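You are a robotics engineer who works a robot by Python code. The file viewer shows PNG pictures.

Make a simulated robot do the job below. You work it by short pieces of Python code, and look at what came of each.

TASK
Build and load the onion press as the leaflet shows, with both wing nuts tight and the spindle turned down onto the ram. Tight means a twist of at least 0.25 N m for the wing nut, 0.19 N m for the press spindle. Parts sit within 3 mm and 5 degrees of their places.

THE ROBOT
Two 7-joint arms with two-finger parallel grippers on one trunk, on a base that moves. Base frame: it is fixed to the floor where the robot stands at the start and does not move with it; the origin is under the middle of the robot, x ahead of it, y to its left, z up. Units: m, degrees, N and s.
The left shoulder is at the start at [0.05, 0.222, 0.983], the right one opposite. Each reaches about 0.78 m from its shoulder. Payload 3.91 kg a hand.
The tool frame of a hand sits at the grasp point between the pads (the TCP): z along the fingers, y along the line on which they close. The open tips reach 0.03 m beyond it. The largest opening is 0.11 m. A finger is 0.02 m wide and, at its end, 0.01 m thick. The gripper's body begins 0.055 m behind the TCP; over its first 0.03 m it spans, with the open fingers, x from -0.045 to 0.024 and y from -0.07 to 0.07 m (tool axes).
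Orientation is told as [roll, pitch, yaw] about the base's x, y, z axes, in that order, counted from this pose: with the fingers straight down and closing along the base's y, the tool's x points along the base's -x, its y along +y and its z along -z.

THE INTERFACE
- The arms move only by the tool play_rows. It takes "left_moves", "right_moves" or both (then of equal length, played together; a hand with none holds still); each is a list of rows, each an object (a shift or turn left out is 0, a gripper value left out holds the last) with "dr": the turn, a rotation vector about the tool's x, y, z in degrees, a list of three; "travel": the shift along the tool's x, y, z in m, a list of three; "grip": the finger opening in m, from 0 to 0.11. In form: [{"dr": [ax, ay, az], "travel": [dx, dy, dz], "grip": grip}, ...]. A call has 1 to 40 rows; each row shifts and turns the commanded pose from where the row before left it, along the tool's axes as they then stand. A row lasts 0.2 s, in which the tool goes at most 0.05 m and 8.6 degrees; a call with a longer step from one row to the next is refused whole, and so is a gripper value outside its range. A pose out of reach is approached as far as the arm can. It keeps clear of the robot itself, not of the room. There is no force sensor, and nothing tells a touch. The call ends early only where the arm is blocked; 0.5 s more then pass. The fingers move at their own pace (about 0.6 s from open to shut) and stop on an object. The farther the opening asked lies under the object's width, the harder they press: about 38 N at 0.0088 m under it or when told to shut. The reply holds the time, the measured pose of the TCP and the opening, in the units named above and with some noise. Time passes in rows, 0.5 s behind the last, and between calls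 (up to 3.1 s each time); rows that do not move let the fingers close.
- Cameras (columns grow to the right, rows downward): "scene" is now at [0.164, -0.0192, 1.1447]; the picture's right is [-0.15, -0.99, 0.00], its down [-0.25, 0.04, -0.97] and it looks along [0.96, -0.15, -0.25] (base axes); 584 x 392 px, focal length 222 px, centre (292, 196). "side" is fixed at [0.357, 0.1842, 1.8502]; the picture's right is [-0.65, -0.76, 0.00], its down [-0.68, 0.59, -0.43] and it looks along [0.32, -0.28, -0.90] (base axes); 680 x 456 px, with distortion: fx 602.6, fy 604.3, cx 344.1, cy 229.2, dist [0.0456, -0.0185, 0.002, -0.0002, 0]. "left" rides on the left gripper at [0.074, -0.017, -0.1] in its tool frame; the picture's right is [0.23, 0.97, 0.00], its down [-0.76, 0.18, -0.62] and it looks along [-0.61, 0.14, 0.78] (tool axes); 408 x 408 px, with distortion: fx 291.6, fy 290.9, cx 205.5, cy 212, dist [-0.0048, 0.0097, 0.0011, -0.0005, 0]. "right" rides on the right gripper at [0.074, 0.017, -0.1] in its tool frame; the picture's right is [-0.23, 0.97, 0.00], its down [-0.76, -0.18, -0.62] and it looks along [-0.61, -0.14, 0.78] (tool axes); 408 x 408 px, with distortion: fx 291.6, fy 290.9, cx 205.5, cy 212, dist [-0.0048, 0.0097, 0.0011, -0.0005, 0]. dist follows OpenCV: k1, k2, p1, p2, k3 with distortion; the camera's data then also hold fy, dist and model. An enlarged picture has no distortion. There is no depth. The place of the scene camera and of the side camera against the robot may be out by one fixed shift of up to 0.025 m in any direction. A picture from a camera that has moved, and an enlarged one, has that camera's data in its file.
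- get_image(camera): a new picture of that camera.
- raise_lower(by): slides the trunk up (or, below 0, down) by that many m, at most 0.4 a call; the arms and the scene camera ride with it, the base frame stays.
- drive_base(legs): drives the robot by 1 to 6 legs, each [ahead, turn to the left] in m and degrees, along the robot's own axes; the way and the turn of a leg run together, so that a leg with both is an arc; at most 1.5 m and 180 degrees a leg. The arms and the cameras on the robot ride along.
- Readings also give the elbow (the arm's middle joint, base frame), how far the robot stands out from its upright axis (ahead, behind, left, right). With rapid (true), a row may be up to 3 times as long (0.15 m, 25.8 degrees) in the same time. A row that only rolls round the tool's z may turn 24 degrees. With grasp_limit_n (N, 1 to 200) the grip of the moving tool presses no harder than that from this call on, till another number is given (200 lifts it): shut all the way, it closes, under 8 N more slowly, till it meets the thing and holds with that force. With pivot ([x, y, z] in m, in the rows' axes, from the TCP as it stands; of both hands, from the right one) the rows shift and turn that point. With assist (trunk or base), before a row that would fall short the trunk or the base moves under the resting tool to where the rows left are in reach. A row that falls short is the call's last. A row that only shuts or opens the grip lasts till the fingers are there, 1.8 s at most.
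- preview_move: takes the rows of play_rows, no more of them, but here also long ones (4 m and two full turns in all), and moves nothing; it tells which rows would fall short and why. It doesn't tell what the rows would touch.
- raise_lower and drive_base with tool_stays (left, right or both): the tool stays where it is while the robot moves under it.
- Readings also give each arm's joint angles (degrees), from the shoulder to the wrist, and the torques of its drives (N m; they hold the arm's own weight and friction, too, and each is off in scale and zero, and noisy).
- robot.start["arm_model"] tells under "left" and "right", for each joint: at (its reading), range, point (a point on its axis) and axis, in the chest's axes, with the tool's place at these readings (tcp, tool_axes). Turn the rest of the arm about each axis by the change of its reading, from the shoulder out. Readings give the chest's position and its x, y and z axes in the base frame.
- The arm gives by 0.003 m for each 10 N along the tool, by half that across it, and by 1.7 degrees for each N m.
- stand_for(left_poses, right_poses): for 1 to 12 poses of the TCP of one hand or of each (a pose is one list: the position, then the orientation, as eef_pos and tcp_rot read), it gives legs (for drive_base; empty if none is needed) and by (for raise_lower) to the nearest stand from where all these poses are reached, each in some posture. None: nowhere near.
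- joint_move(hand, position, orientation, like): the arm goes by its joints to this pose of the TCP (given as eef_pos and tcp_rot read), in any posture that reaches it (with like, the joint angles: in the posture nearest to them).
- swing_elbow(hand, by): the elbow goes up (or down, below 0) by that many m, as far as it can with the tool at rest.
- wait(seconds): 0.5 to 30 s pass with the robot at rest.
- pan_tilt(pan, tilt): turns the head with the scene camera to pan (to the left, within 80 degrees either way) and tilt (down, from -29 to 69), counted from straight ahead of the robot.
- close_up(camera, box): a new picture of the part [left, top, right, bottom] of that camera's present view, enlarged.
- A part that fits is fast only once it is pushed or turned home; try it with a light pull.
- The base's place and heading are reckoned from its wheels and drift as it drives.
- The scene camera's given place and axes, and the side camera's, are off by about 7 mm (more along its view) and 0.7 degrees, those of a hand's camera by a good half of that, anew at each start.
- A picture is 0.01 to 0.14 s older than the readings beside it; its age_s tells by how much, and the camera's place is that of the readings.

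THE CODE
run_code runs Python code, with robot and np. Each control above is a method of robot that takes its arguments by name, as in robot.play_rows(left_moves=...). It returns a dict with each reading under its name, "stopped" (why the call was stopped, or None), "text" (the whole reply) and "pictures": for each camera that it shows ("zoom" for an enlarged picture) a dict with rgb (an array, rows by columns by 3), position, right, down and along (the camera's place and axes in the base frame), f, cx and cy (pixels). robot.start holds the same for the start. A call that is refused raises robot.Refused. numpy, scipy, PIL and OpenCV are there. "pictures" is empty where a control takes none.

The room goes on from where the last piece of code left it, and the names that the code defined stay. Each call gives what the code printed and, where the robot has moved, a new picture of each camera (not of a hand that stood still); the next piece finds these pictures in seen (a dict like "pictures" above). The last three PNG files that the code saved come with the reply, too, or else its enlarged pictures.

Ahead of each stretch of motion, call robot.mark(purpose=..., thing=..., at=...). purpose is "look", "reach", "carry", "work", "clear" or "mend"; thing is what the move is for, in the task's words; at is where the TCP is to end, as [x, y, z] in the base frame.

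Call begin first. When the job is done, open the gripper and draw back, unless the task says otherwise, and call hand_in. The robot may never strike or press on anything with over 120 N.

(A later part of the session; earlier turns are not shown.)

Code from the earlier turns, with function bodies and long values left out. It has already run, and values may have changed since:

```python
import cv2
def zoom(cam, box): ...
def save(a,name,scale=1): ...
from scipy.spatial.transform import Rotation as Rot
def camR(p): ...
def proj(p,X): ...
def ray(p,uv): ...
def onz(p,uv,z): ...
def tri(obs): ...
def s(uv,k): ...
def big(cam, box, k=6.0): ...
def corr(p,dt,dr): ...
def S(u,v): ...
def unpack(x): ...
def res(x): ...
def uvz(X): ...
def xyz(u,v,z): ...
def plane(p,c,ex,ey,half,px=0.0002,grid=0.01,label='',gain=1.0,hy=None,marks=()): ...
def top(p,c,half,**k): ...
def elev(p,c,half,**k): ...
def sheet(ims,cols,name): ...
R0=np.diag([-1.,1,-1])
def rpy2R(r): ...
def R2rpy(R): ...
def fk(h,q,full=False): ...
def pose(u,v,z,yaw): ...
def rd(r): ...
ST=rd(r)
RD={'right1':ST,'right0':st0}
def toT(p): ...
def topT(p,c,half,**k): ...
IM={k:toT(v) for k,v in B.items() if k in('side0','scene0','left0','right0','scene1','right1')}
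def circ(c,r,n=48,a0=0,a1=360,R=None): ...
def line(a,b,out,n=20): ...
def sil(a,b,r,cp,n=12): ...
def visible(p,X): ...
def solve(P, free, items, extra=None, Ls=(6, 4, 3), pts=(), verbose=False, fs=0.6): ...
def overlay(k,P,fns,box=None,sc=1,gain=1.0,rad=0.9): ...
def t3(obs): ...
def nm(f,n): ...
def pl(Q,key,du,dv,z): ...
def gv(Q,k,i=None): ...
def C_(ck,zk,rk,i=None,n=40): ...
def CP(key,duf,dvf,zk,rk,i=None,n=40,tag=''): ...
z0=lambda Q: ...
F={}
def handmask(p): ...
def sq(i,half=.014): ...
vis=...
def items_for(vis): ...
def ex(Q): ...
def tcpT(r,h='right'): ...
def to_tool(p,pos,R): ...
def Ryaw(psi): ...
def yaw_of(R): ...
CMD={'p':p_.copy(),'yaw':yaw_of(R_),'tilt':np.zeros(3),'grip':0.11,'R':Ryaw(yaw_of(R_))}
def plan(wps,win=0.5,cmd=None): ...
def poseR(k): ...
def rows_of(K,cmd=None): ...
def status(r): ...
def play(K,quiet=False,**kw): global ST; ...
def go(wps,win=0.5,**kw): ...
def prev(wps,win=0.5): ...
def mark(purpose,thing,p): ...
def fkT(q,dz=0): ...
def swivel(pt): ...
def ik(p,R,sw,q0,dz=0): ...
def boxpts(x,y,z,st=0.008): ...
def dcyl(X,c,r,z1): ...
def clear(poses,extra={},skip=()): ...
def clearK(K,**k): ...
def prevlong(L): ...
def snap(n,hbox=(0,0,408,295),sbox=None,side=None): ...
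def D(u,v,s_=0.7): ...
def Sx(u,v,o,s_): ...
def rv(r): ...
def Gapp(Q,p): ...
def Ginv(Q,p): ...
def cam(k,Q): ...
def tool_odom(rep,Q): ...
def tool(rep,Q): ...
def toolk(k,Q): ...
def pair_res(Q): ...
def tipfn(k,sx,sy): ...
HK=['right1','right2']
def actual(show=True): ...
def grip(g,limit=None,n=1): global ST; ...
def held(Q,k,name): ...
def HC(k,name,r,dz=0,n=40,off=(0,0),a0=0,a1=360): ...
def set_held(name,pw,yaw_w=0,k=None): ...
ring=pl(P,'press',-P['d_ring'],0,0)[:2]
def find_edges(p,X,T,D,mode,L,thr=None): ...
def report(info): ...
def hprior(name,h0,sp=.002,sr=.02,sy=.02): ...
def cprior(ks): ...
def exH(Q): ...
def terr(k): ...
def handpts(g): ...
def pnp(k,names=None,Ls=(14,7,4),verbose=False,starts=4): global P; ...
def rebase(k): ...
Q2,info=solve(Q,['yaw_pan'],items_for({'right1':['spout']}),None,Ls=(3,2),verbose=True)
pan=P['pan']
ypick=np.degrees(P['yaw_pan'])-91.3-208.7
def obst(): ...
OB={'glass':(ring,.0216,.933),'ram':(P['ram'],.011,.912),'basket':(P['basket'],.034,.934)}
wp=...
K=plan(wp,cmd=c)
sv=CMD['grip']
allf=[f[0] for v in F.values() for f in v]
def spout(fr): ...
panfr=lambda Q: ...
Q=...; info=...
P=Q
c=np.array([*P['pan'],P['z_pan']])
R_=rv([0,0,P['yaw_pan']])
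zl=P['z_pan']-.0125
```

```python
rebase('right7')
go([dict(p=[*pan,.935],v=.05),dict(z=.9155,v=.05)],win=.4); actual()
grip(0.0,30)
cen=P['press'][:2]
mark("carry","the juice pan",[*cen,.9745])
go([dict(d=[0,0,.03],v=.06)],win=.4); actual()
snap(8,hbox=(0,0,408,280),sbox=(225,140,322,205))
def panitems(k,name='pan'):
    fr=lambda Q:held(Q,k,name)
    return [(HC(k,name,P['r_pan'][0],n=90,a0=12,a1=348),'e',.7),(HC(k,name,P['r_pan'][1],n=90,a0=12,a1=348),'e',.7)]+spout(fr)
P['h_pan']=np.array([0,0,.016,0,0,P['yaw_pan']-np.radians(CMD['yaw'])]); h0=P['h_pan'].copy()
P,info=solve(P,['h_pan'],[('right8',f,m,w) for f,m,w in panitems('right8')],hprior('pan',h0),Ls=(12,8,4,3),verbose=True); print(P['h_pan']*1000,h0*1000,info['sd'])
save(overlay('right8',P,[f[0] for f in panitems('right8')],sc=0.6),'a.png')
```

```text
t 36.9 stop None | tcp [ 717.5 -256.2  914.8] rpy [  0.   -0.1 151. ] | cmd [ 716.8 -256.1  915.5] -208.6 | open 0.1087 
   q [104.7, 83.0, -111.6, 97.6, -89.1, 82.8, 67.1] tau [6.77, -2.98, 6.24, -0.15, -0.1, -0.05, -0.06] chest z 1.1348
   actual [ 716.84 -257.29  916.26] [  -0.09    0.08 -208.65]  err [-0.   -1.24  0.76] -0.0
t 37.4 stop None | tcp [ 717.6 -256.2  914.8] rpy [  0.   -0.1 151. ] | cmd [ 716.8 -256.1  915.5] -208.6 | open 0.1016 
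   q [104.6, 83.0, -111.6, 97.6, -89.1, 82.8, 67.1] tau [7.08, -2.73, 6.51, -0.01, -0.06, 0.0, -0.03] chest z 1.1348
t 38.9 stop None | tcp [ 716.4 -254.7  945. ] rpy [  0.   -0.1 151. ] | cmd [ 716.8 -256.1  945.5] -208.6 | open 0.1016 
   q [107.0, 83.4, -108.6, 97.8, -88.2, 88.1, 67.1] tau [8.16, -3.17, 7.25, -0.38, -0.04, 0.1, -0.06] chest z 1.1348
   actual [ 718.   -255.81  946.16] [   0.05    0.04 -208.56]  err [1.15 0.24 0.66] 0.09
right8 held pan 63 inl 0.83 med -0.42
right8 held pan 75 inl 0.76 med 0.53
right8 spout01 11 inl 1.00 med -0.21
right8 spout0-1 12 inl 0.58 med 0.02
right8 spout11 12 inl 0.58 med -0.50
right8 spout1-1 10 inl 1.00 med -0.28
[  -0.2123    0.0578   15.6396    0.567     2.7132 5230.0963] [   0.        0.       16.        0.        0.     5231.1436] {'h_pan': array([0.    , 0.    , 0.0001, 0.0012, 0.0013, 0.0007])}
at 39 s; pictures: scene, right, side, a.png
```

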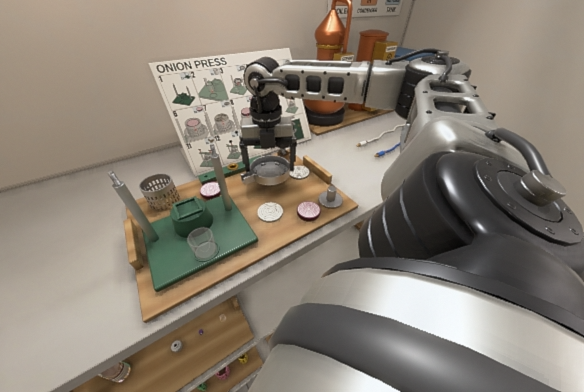

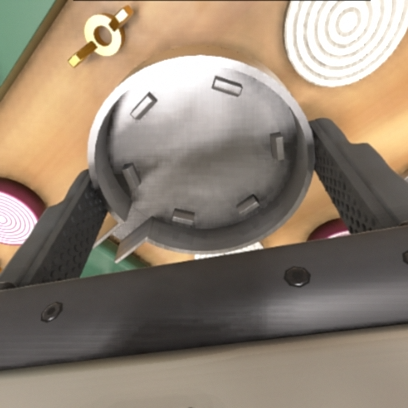

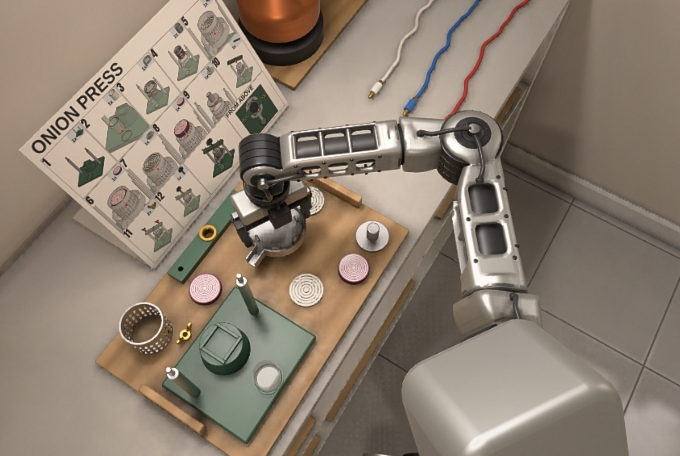

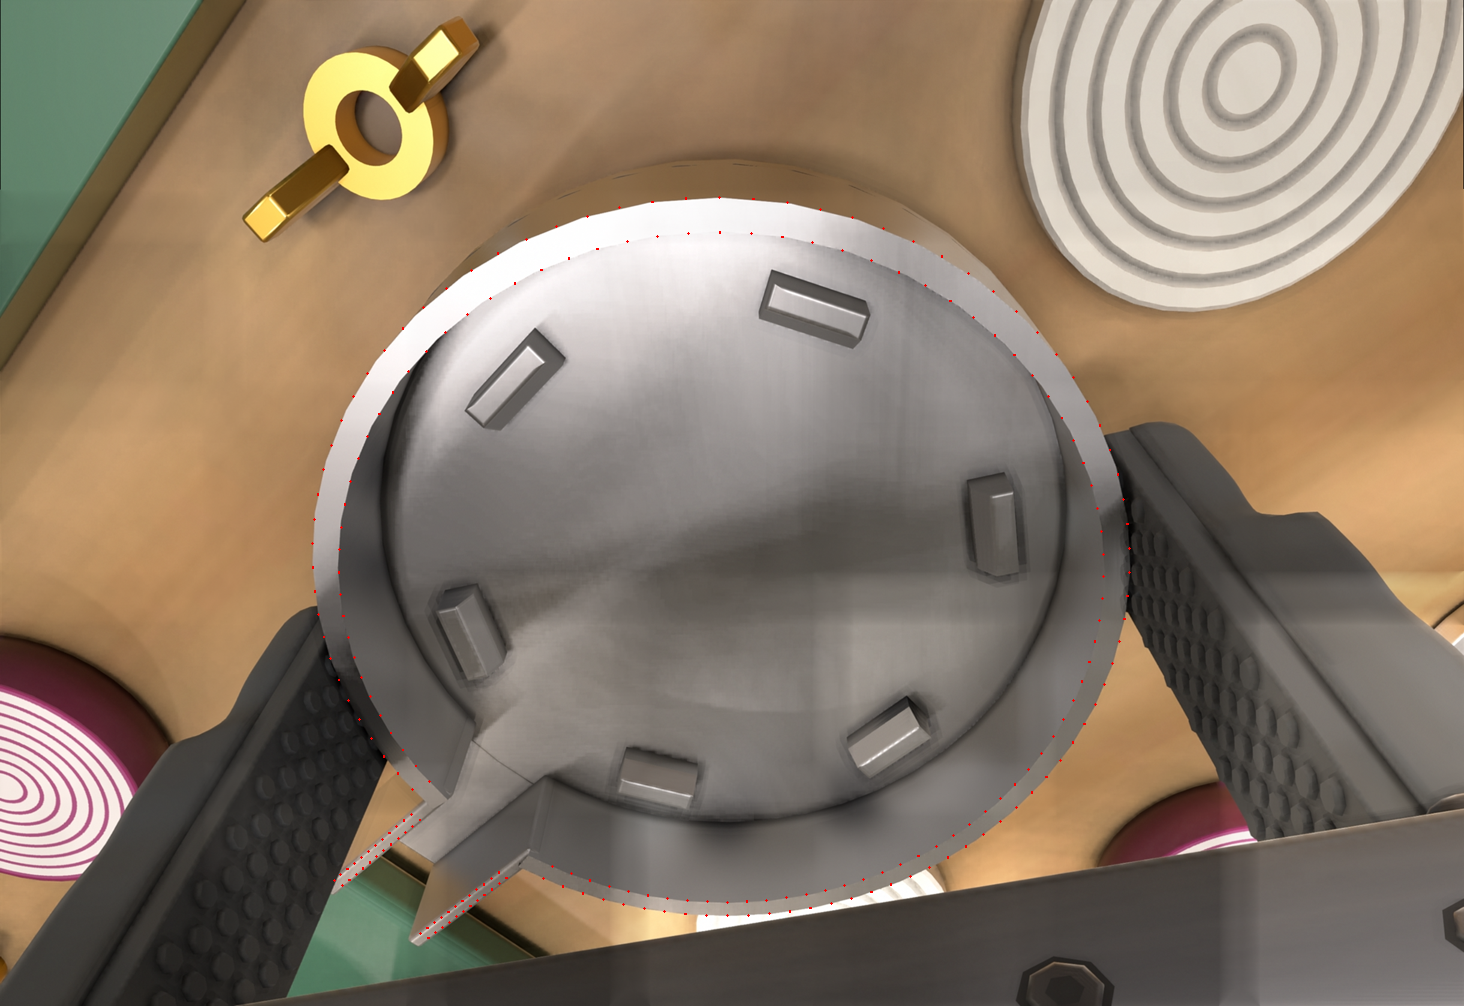

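```python
HELD=None
def clear(poses,extra={},skip=()):
    o={**obst(),**extra}; out={}
    for p,R,g in poses:
        X_=p+handpts(g if HELD is None else ST['right_opening'])@R.T; sets=[('',X_)]
        if HELD is not None: sets.append(('held-',p+HELD@R.T))
        for tag,Y in sets:
            for n,(c,r,z1) in o.items():
                if n not in skip: out[tag+n]=min(out.get(tag+n,9),dcyl(Y,c,r,z1))
            nl=np.array([-.872,0,.489]); m=(Y[:,1]<-.08)&(Y[:,1]>-.52)&(Y[:,2]<1.14)
            if m.any(): out[tag+'leaflet']=min(out.get(tag+'leaflet',9),((Y[m]-[.871,0,.861])@nl).min())
    return {k:round(v*1000) for k,v in out.items() if v<0.04}
def held_pts(name,pts):
    h=P['h_'+name]; return h[:3]+np.array(pts)@(R0@rv([h[3],h[4],0])@rv([0,0,h[5]])).T
def cylpts(r,z0,z1): return np.vstack([circ([0,0,z],rr,24)[0] for z in np.linspace(z0,z1,3) for rr in(r,r/2)])
HELD=held_pts('pan',np.vstack([cylpts(.0512,-.022,0),cylpts(.025,-.0283,-.022),boxpts((.05,.079),(-.009,.009),(-.022,0))]))
def obst():
    o={}
    for n,g in(('L',1),('R',-1)):
        c=pl(P,'press',0,g*P['half'],0); o['post'+n]=(c,.008,P['z_sh']); o['stud'+n]=(c,.004,P['z_stud'])
    o['knob']=((.789,-.34),.027,.953); o['ped']=(P['press'],.034,.937); o.update(OB)
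    return o
ypl=np.degrees(P['press'][2]+np.pi-P['h_pan'][5]); print(ypl)
wp=[dict(p=[.712,-.245,1.10],yaw=-175),dict(p=[.70,-.2,1.125],yaw=-163),dict(p=[.676,-.07,1.125],yaw=-133),dict(p=[*cen,1.10],yaw=-124),dict(z=1.03,yaw=ypl,v=.12),dict(z=.9865,v=.06)]
print(clearK(plan(wp))); prev(wp)
```

```text
-119.99140714893412
{'postL': 38, 'studL': 38, 'postR': 17, 'studR': 16, 'ped': 26, 'glass': 27, 'held-postL': 20, 'held-studL': 24, 'held-postR': 19, 'held-studR': 15, 'held-knob': 33, 'held-ped': 5, 'held-glass': 16}
20 rows; every row is in reach
at 39 s; pictures: scene, side
```

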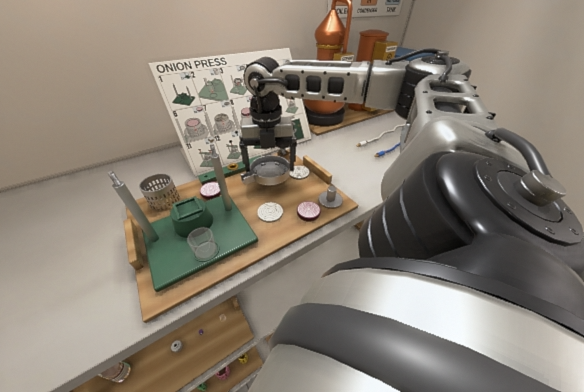

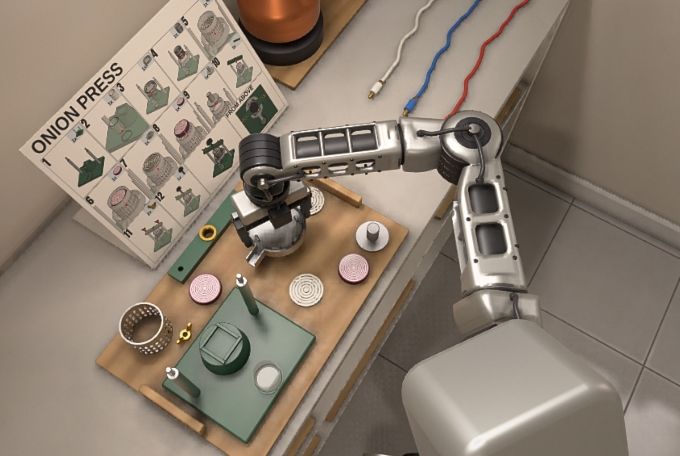

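```python
wp=[dict(p=[.714,-.25,1.10],yaw=-175,v=.18),dict(p=[.70,-.2,1.13],yaw=-163,v=.18),dict(p=[.676,-.065,1.13],yaw=-133,v=.18),dict(p=[*cen,1.105],yaw=-124,v=.15),dict(z=1.03,yaw=ypl,v=.12),dict(z=.9865,v=.06)]
print(clearK(plan(wp))); go(wp); actual()
snap(9,sbox=(100,120,290,290))
pi9=panitems('right9')
allf=[f[0] for n,v in F.items() if n not in('pan','spout') for f in v]
save(overlay('right9',P,allf+[f[0] for f in pi9],sc=0.6),'a.png'); save(overlay('scene9',P,allf+[f[0] for f in pi9],sc=1.3),'b.png')
```

```text
{'postL': 38, 'studL': 38, 'postR': 17, 'studR': 16, 'ped': 26, 'glass': 27, 'held-postL': 20, 'held-studL': 24, 'held-postR': 20, 'held-studR': 19, 'held-knob': 33, 'held-ped': 5, 'held-glass': 16}
t 43.4 stop None | tcp [672.6 -39.2 987. ] rpy [   0.3   -0.2 -120.5] | cmd [672.4 -41.  986.5] -120.0 | open 0.1016 
   q [104.8, 54.8, -100.4, 105.1, -81.5, 89.6, 13.9] tau [11.2, -1.0, 7.08, -0.59, -0.08, 0.01, 0.01] chest z 1.1322
   actual [669.99 -39.87 986.65] [   0.32   -0.16 -120.08]  err [-2.41  1.13  0.15] -0.09
at 43 s; pictures: scene, right, side, a.png, b.png
```

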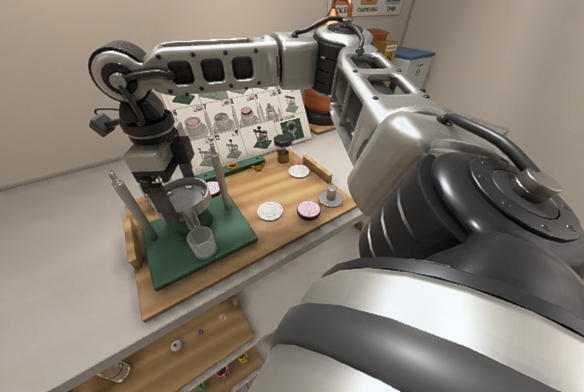

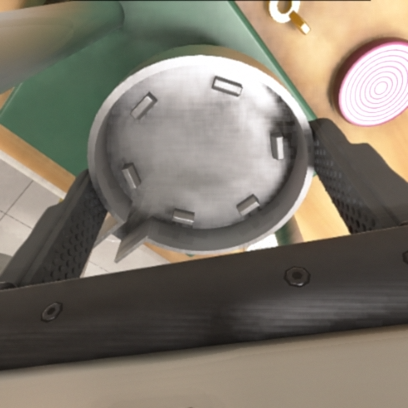

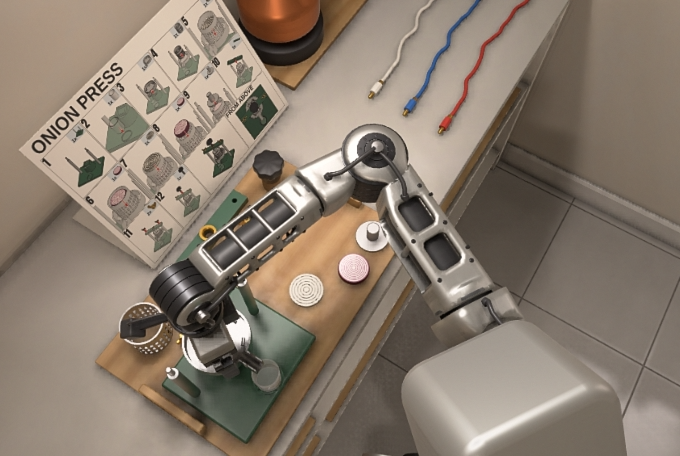

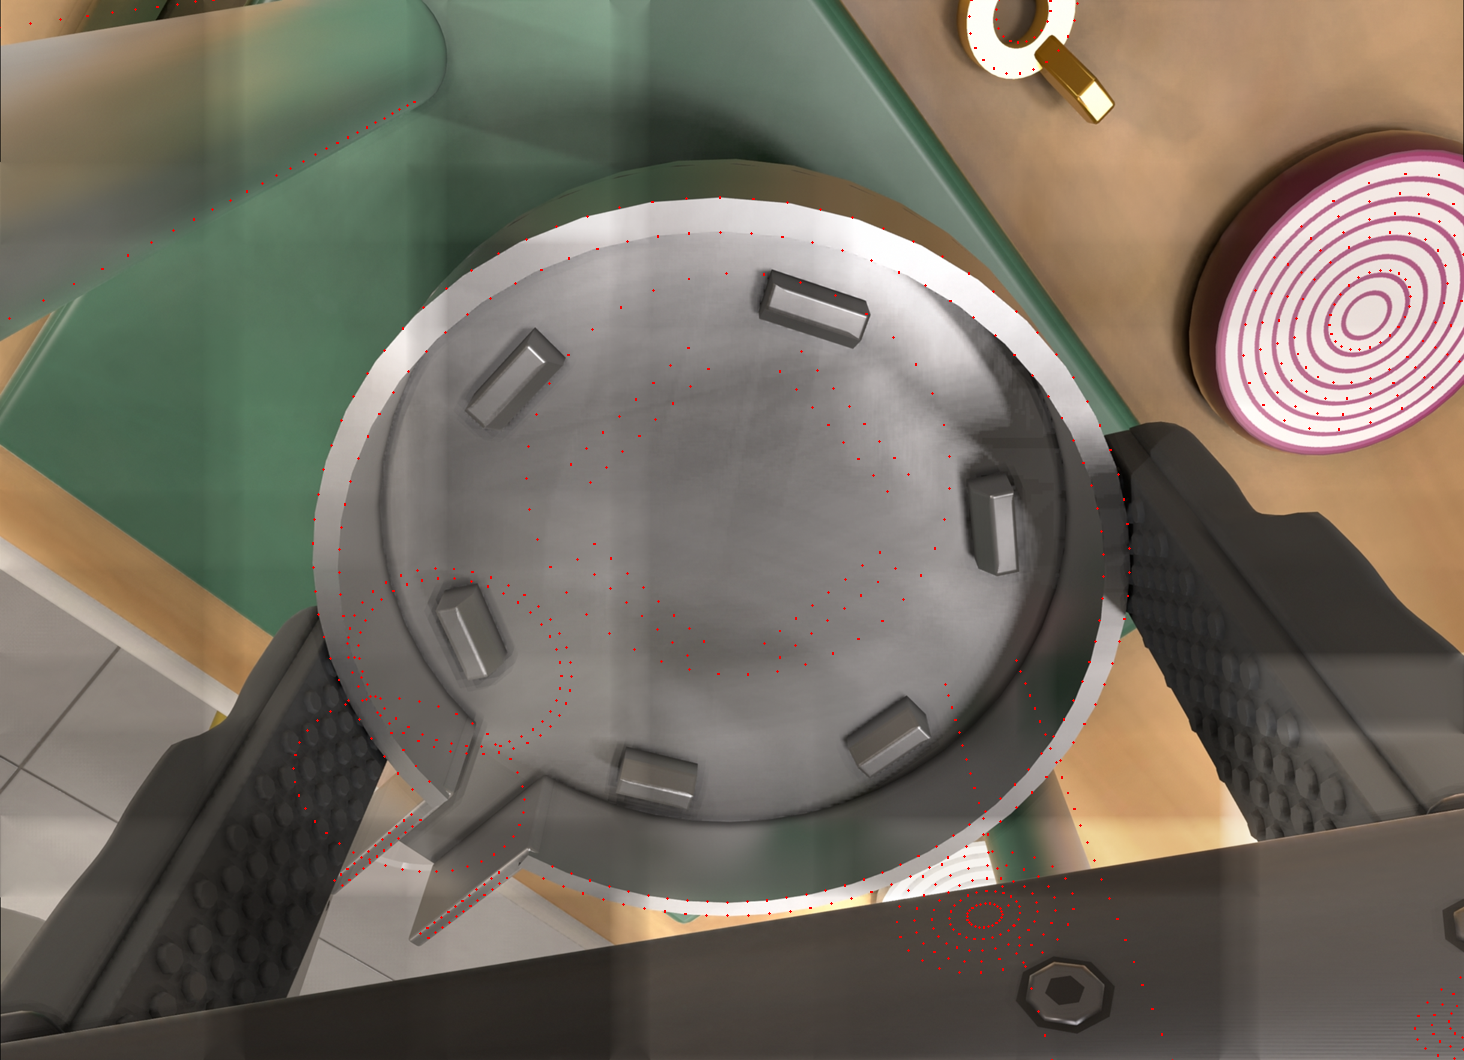

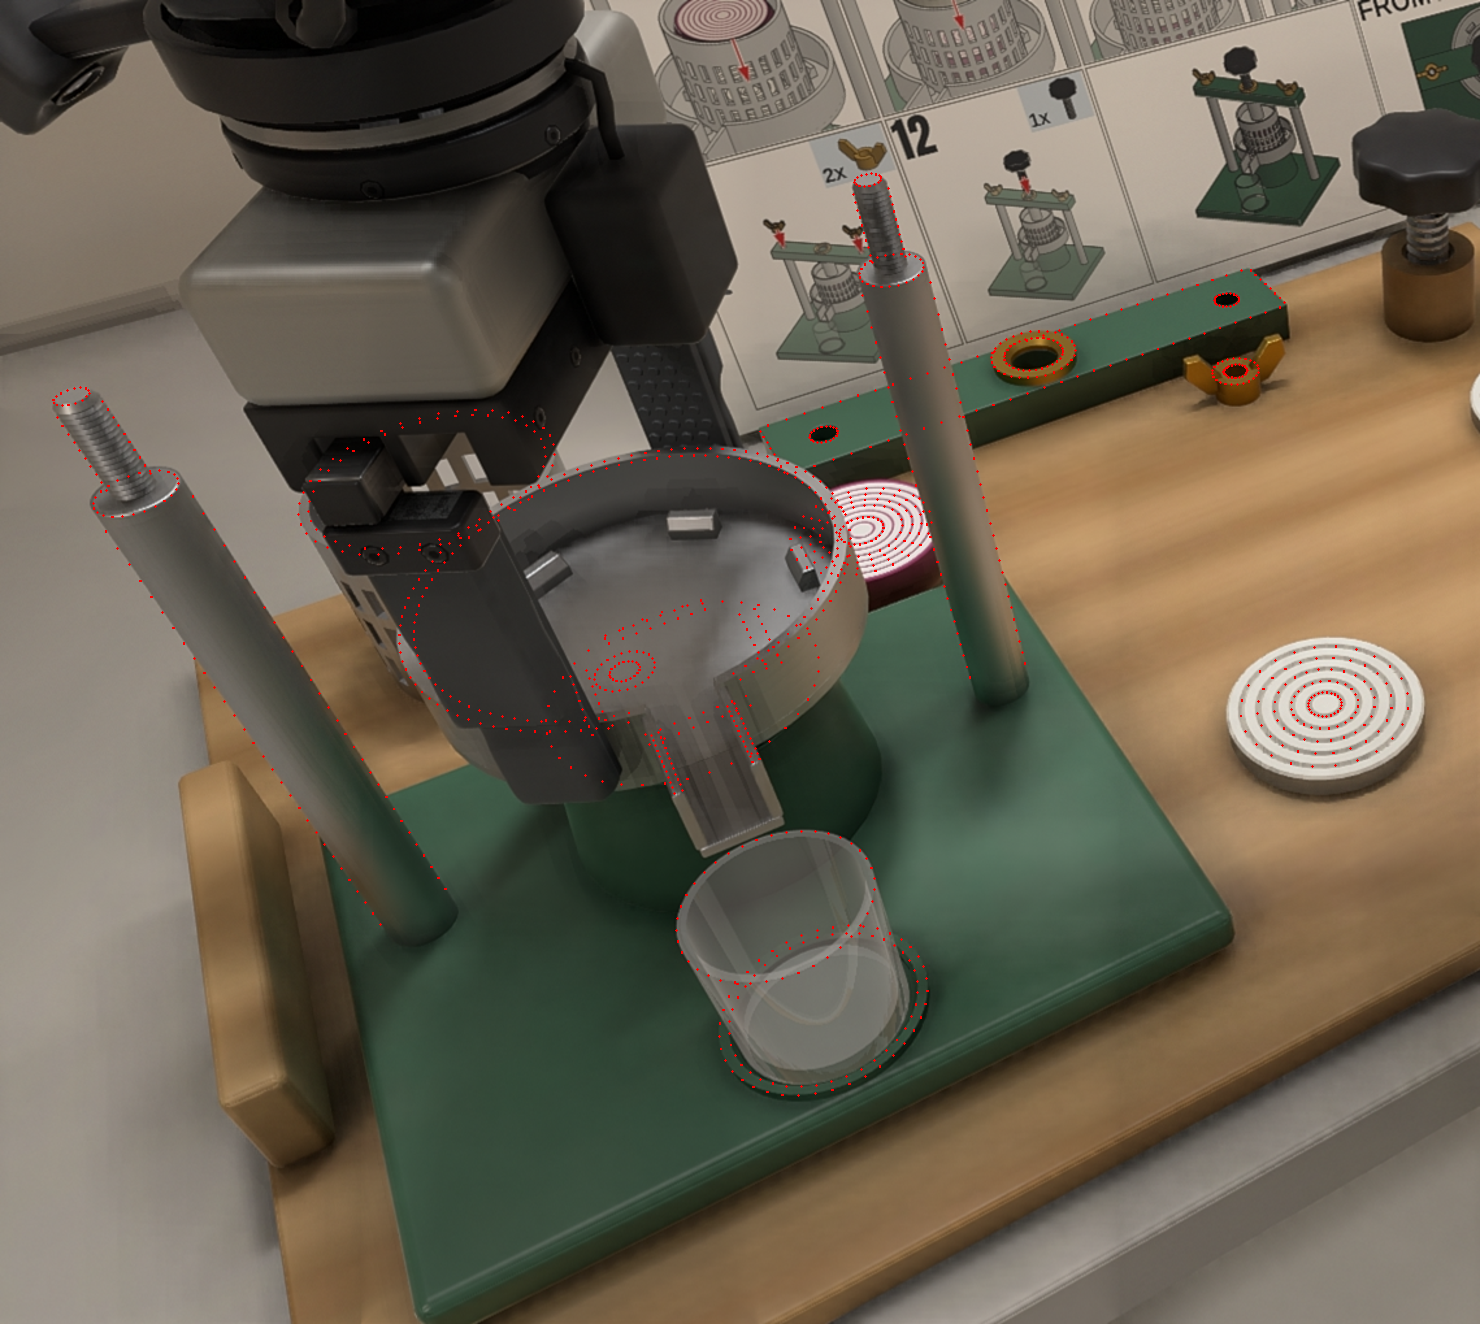

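```python
P.update(pb=np.array([-.112,.0445,.0975]),rf=.002)
def base_edge(side):
    def f(Q,cp):
        u0,u1,hv=Q['pb']; rf=Q['rf']; z=Q['z_base']-rf; Rz=rv([0,0,Q['press'][2]])
        a,b,o={'F':((u0+rf,-hv+.006),(u0+rf,hv-.006),(-1,0)),'B':((u1-rf,-hv+.006),(u1-rf,hv-.006),(1,0)),'L':((u0+.006,hv-rf),(u1-.006,hv-rf),(0,1)),'R':((u0+.006,-hv+rf),(u1-.006,-hv+rf),(0,-1))}[side]
        a=pl(Q,'press',*a,z); b=pl(Q,'press',*b,z); o=Rz@[*o,0]; t=(b-a)/np.linalg.norm(b-a); w=cp-a; w-=t*(w@t); Dd=np.linalg.norm(w); w/=Dd
        s_=np.cross(t,w); s_*=np.sign(s_@o); n=(rf/Dd)*w+np.sqrt(1-(rf/Dd)**2)*s_
        if w@o>0.02: a=a+[0,0,50]; b=b+[0,0,50]
        return line(a+rf*n,b+rf*n,s_,36)
    return nm(f,'base'+side)
F['base']=[(base_edge(s_),'e',.7) for s_ in 'FBLR']
its=items_for({k:['base'] for k in('side0','scene1','right1','right6','right4','scene0')})
Q,info=solve(P,['pb'],its,None,Ls=(12,8,4,3),verbose=True); print(Q['pb'],Q['rf']); P=Q
save(overlay('side0',P,[f[0] for f in F['base']],(400,850,1400,1900)),'a.png')
```

```text
side0 baseB 4 inl 0.25 med -1.24
side0 baseL 36 inl 0.22 med -1.10
side0 baseR 34 inl 0.88 med -0.56
scene1 baseB 3 inl 0.67 med -0.96
scene1 baseL 36 inl 1.00 med 0.00
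scene1 baseR 36 inl 1.00 med 0.17
right1 baseB 5 inl 0.40 med -0.23
right1 baseL 36 inl 0.64 med 0.00
right1 baseR 35 inl 0.94 med 0.07
right6 baseF 32 inl 0.84 med 0.13
right6 baseR 20 inl 0.00 med 3.08
right4 baseF 23 inl 0.83 med -0.06
scene0 baseL 36 inl 0.92 med 0.43
scene0 baseR 36 inl 1.00 med 0.18
[-0.1117  0.0428  0.0977] 0.002
at 43 s; pictures: a.png
```

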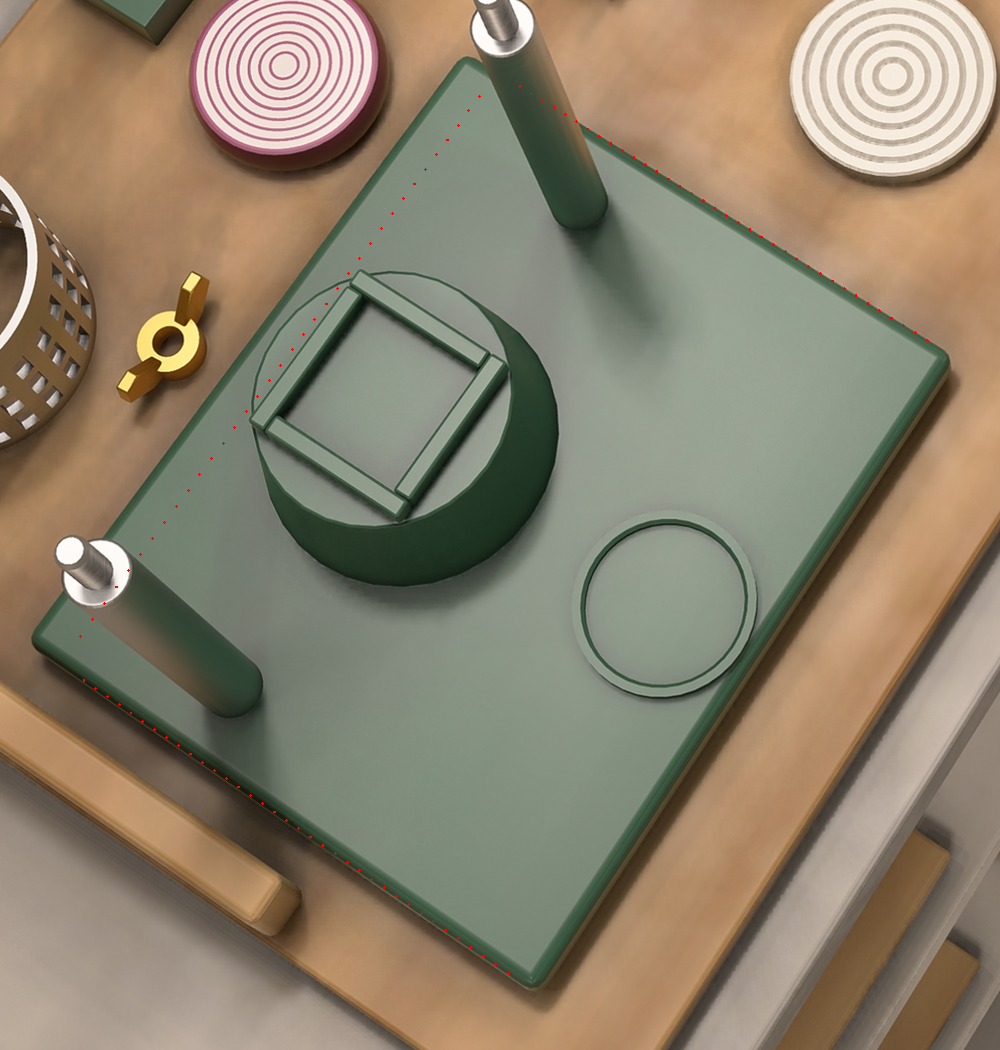

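```python
P['pb'][1]=.0555; P['rf']=.003
Q,info=solve(P,['pb','rf'],its,lambda Q:[[(Q['rf']-.003)/.0005]],Ls=(12,8,4,3),verbose=True); print(Q['pb'],Q['rf']); P=Q
pnp('scene9',['matA','postL','postLtop','postR','postRtop','bar','base','nutB'])
def addmask(k,polys):
    p=IM[k]; m=p.get('mask',np.zeros(p['rgb'].shape[:2],np.uint8)).copy()
    for q in polys: cv2.fillConvexPoly(m,cv2.convexHull(np.array(q).astype(np.int32)),1)
    p['mask']=m
def mask_hand(k,kh):
    # mask the gripper (pose from hand picture kh) in picture k
    p,R=toolk(kh,P); g=RD[kh]['right_opening']; c=cam(k,P); polys=[]
    bx=[((-.0115,.0115),(g/2,g/2+.013),(.008,.031)),((-.0115,.0115),(-g/2-.013,-g/2),(.008,.031)),((-.013,.013),(g/2,g/2+.018),(-.06,.008)),((-.013,.013),(-g/2-.018,-g/2),(-.06,.008))]
    if not k.startswith('right'): bx+=[((-.027,.025),(-.072,.072),(-.11,-.054)),((-.05,-.02),(-.025,.025),(-.11,-.06)),((-.045,.045),(-.045,.045),(-.24,-.10)),((.03,.105),(-.003,.04),(-.14,-.088))]
    else: bx+=[((-.06,.0245),(-.09,.09),(-.075,-.054))]
    for b in bx:
        Y=p+boxpts(*b,st=1)@R.T; polys.append(np.clip(proj(c,Y),-20000,20000))
    IM[k].pop('mask',None); addmask(k,polys)
mask_hand('right9','right9'); mask_hand('scene9','right9')
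pm=IM['right9']['mask'].copy()
addmask('right9',[proj(cam('right9',P),toolk('right9',P)[0]+HELD@toolk('right9',P)[1].T)])
pnp('right9',['postL','postR','nutA','onionA','matA','base'],verbose=True); HK.append('right9')
c,R=held(P,'right9','pan'); print('pan (hand cam only)',(c-[*cen,0])*1000,Rot.from_matrix(R).as_euler('xyz',degrees=True))
its9=items_for({'right9':vis['right9']})+[('scene9',f,m,w) for f,m,w in pi9]
Q,info=solve(P,['c_right9'],its9,cprior(['right9']),Ls=(4,3),verbose=True)
c,R=held(Q,'right9','pan'); print('pan (both)',(c-[*cen,0])*1000,Rot.from_matrix(R).as_euler('xyz',degrees=True)); P=Q; terr('right9')
a=overlay('right9',P,allf+[f[0] for f in F['base']],sc=0.6); m=cv2.resize(IM['right9']['mask'],a.shape[1::-1]); a[m>0,2]=np.clip(a[m>0,2].astype(int)+40,0,255); save(a,'a.png')
```

```text
side0 baseB 35 inl 0.97 med 0.15
side0 baseL 36 inl 1.00 med 0.08
side0 baseR 29 inl 0.97 med -0.48
scene1 baseB 18 inl 1.00 med -0.12
scene1 baseL 36 inl 1.00 med -0.18
scene1 baseR 36 inl 1.00 med 0.04
right1 baseB 26 inl 0.96 med -0.02
right1 baseL 36 inl 0.89 med 0.43
right1 baseR 32 inl 0.91 med -0.57
right6 baseF 31 inl 0.90 med 0.12
right6 baseR 26 inl 0.69 med 0.16
right4 baseF 22 inl 0.86 med -0.02
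right4 baseR 25 inl 0.64 med 0.81
scene0 baseB 16 inl 0.75 med -0.77
scene0 baseL 36 inl 0.81 med -0.29
scene0 baseR 36 inl 1.00 med 0.13
[-0.112   0.055   0.0979] 0.003398313073760248
  scene9 633 med|r| 0.19 inl 0.96
  right9 179 med|r| 0.20 inl 0.94
    postLsil 18 inl 0.44 med -0.04
    postRsil 4 inl 0.75 med 0.88
    nutA:r_hub0 11 inl 1.00 med -0.30
    nutA:r_hub1 11 inl 1.00 med 0.16
    onionA:r_on1 24 inl 1.00 med -0.19
    onionA:r_on3 24 inl 1.00 med 0.00
    onionA:r_on4 20 inl 1.00 med 0.02
    onionA:r_on5 18 inl 1.00 med 0.02
    onionA:r_on6 17 inl 1.00 med 0.10
    baseF 11 inl 1.00 med 0.22
    baseB 17 inl 1.00 med 0.52
    baseL 4 inl 1.00 med 0.15
right9 tool [670.83 -39.89 986.9 ] minus cmd [-1.57  1.1   0.4 ] rot [ 0.18 -0.09 -0.02]
pan (hand cam only) [ -1.5983   0.8427 971.2621] [  0.0492   0.2147 179.653 ]
right9 postLsil 14 inl 0.43 med 0.52
right9 postRsil 4 inl 0.75 med 0.91
right9 nutA:r_hub0 11 inl 1.00 med -0.18
right9 nutA:r_hub1 11 inl 1.00 med 0.21
right9 onionA:r_on1 24 inl 1.00 med -0.22
right9 onionA:r_on3 24 inl 1.00 med -0.05
right9 onionA:r_on4 20 inl 1.00 med 0.01
right9 onionA:r_on5 18 inl 1.00 med -0.01
right9 onionA:r_on6 17 inl 1.00 med 0.04
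right9 baseF 11 inl 1.00 med 0.19
right9 baseB 17 inl 1.00 med 0.48
right9 baseL 4 inl 1.00 med -0.33
scene9 held pan 37 inl 0.68 med 0.78
scene9 held pan 37 inl 0.65 med 0.77
scene9 spout01 12 inl 0.00 med 2.10
scene9 spout0-1 10 inl 0.90 med 0.02
scene9 spout11 12 inl 0.67 med 0.35
scene9 spout1-1 11 inl 0.00 med -1.97
pan (both) [ -1.5389   0.9699 971.2901] [  0.1112   0.1782 179.6434]
right9 tool [670.9  -39.75 986.93] minus cmd [-1.5   1.25  0.43] rot [ 0.18 -0.16 -0.03]
at 43 s; pictures: a.png
```

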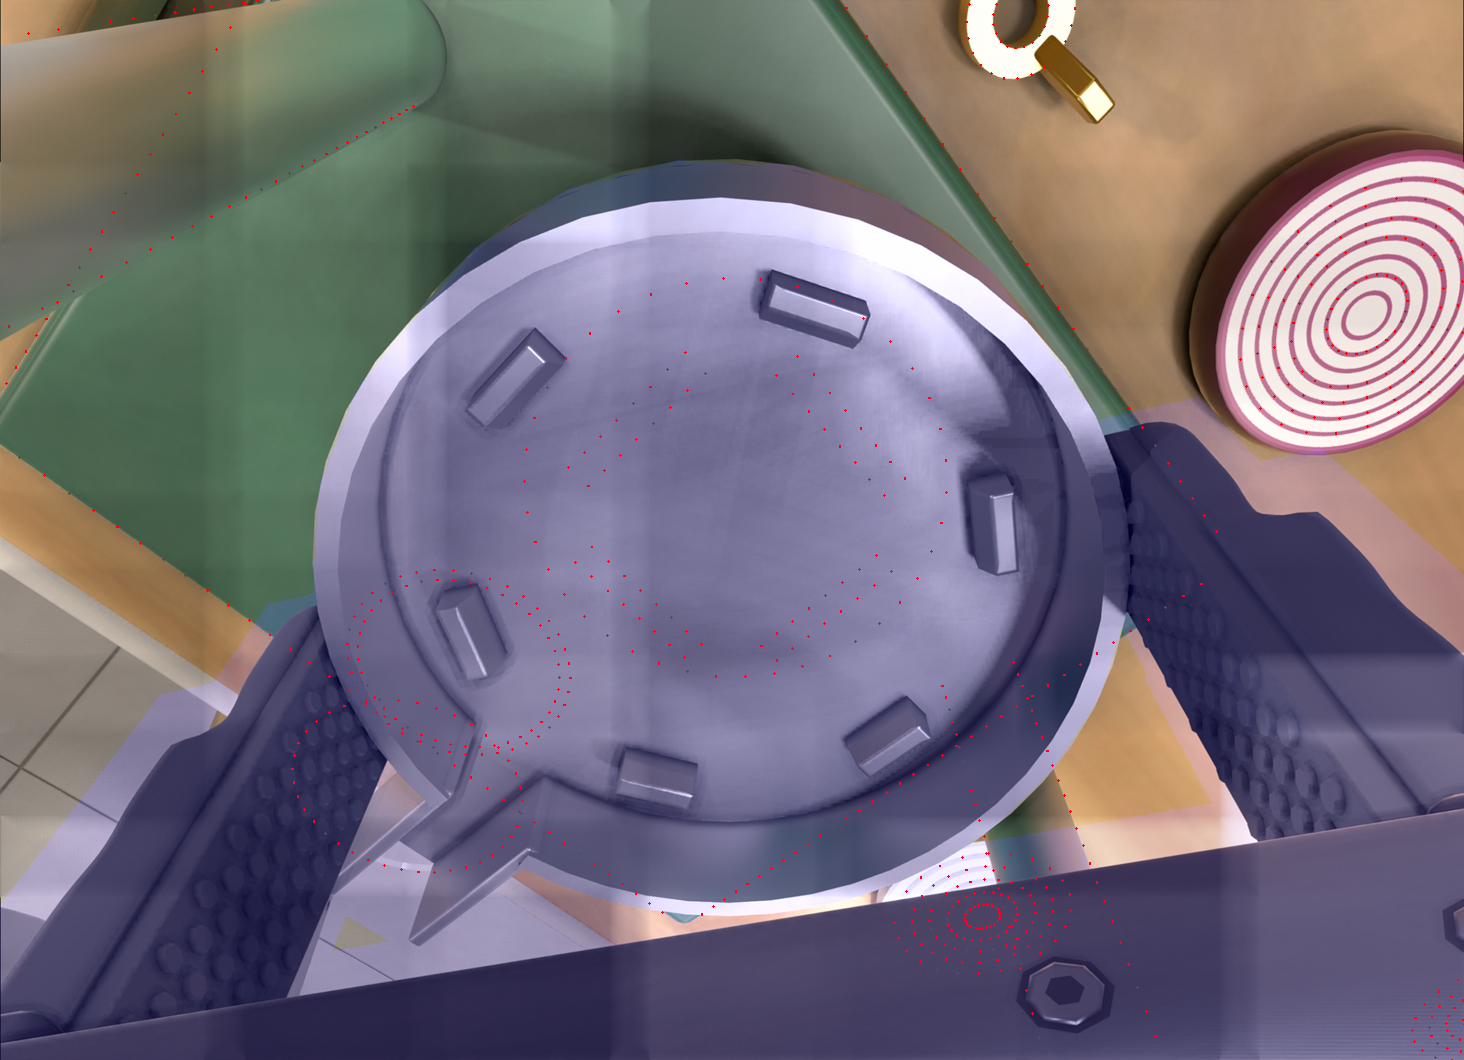

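```python
rebase('right9')
go([dict(d=[.00155,-.00095,-.0042],v=.015)],win=.3); actual()
def meas_pan(n):
    global P
    k='right%d'%n; ks_='scene%d'%n
    snap(n,sbox=(100,130,290,260)); mask_hand(ks_,k); mask_hand(k,k)
    pnp(ks_,['matA','postL','postLtop','postR','postRtop','bar','base','nutB'])
    h0=P['h_pan'].copy(); P,info=solve(P,['h_pan'],[(k,f,m,w) for f,m,w in panitems(k)],hprior('pan',h0),Ls=(8,4,3)); print('in hand',P['h_pan']*1000)
    addmask(k,[proj(cam(k,P),toolk(k,P)[0]+HELD@toolk(k,P)[1].T)])
    pnp(k,['postL','postR','nutA','onionA','matA','base']); HK.append(k)
    P,info=solve(P,['c_'+k],items_for({k:vis[k]})+[(ks_,f,m,w) for f,m,w in panitems(k)[:2]],cprior([k]),Ls=(4,3))
    c,R=held(P,k,'pan'); print('pan',(c-[*cen,0])*1000,Rot.from_matrix(R).as_euler('xyz',degrees=True)); terr(k)
meas_pan(10)
```

```text
t 44.4 stop None | tcp [673.7 -39.3 982.6] rpy [   0.3   -0.3 -120.5] | cmd [672.5 -40.7 982.7] -120.0 | open 0.1016 
   q [104.2, 54.9, -100.6, 104.8, -82.0, 89.2, 13.5] tau [11.14, -0.77, 6.86, -0.77, -0.11, -0.02, -0.07] chest z 1.1321
   actual [672.01 -39.65 982.37] [   0.3    -0.09 -120.01]  err [-0.44  1.05 -0.36] 0.01
  scene10 613 med|r| 0.20 inl 0.97
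in hand [  -0.1679    0.0233   15.5797    2.3578    2.7883 5224.8079]
  right10 196 med|r| 0.26 inl 0.94
right10 tool [673.05 -40.57 982.87] minus cmd [0.6  0.13 0.14] rot [ 0.15 -0.31 -0.07]
pan [  0.5719   0.171  967.2455] [  0.2748   0.1833 179.2644]
right10 tool [673.04 -40.57 982.82] minus cmd [0.59 0.13 0.1 ] rot [ 0.16 -0.31 -0.08]
at 44 s; pictures: scene, right, side, 634_zoom.png, 635_zoom.png, 636_zoom.png
```

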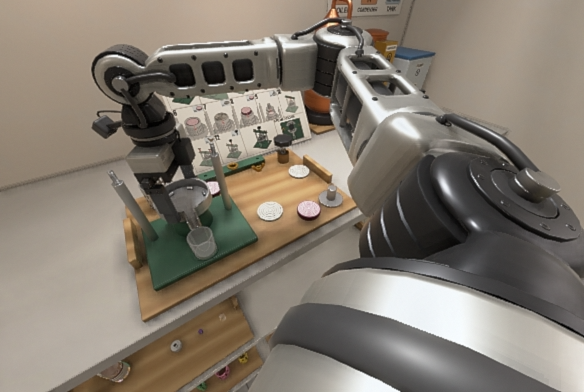

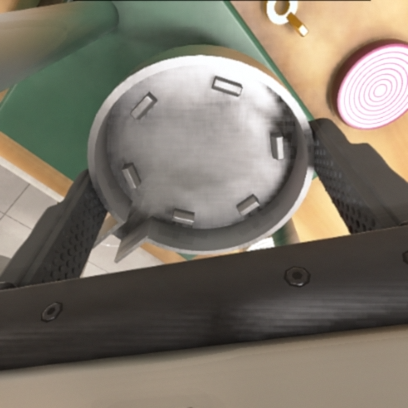

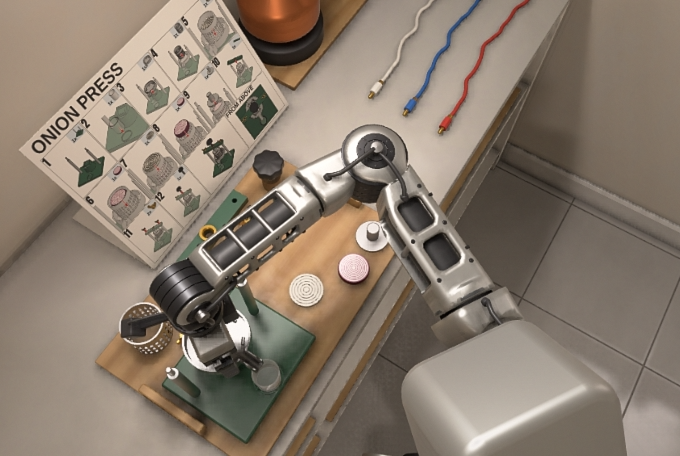

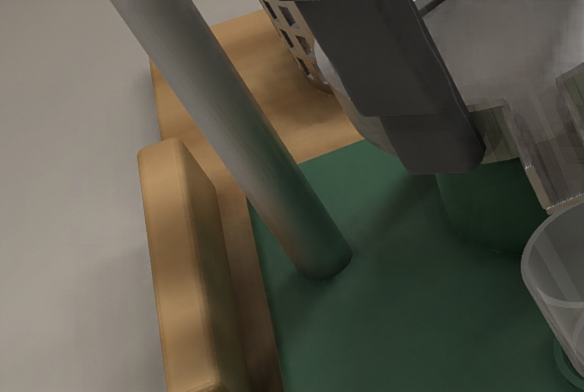

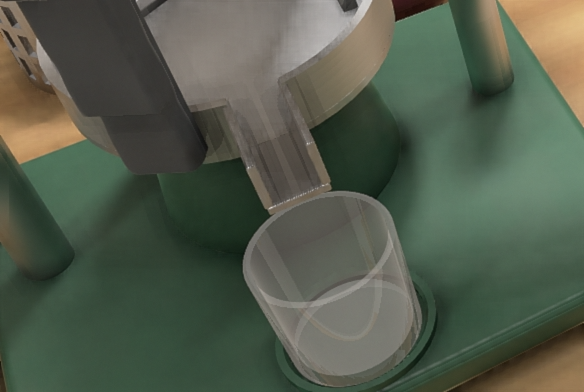

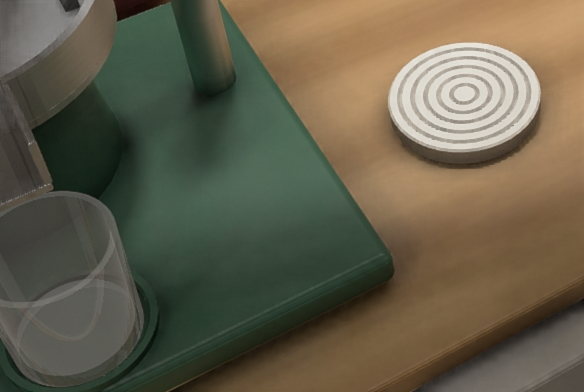

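```python
rebase('right10')
go([dict(d=[-.0004,-.00015,-.001],yaw=CMD['yaw']+.15,v=.01),dict(d=[0,0,-.008],v=.015)],win=.3); actual()
meas_pan(11)
save(overlay('scene11',P,[f[0] for f in panitems('right11')],sc=1.3,gain=1.3),'a.png')
```

```text
t 45.8 stop None | tcp [674.  -39.7 975.8] rpy [   0.    -0.1 -120. ] | cmd [672.6 -40.7 973.8] -119.9 | open 0.1016 
   q [103.4, 55.2, -100.8, 105.1, -82.6, 88.3, 13.1] tau [9.4, -1.53, 5.58, -0.67, -0.05, 0.08, -0.1] chest z 1.1322
   actual [671.78 -41.4  976.48] [   0.16    0.02 -119.54]  err [-0.87 -0.68  2.65] 0.41
  scene11 609 med|r| 0.20 inl 0.98
in hand [  -0.1691    0.03     15.5636    2.1081    2.9871 5224.7241]
  right11 174 med|r| 0.23 inl 0.96
right11 tool [672.77 -41.19 975.41] minus cmd [ 0.12 -0.47  1.59] rot [ 0.08 -0.15  0.31]
pan [  0.3107  -0.4082 959.8598] [  0.0752   0.1789 179.7138]
right11 tool [672.78 -41.2  975.42] minus cmd [ 0.13 -0.47  1.6 ] rot [ 0.07 -0.15  0.31]
at 46 s; pictures: scene, right, side, a.png
```

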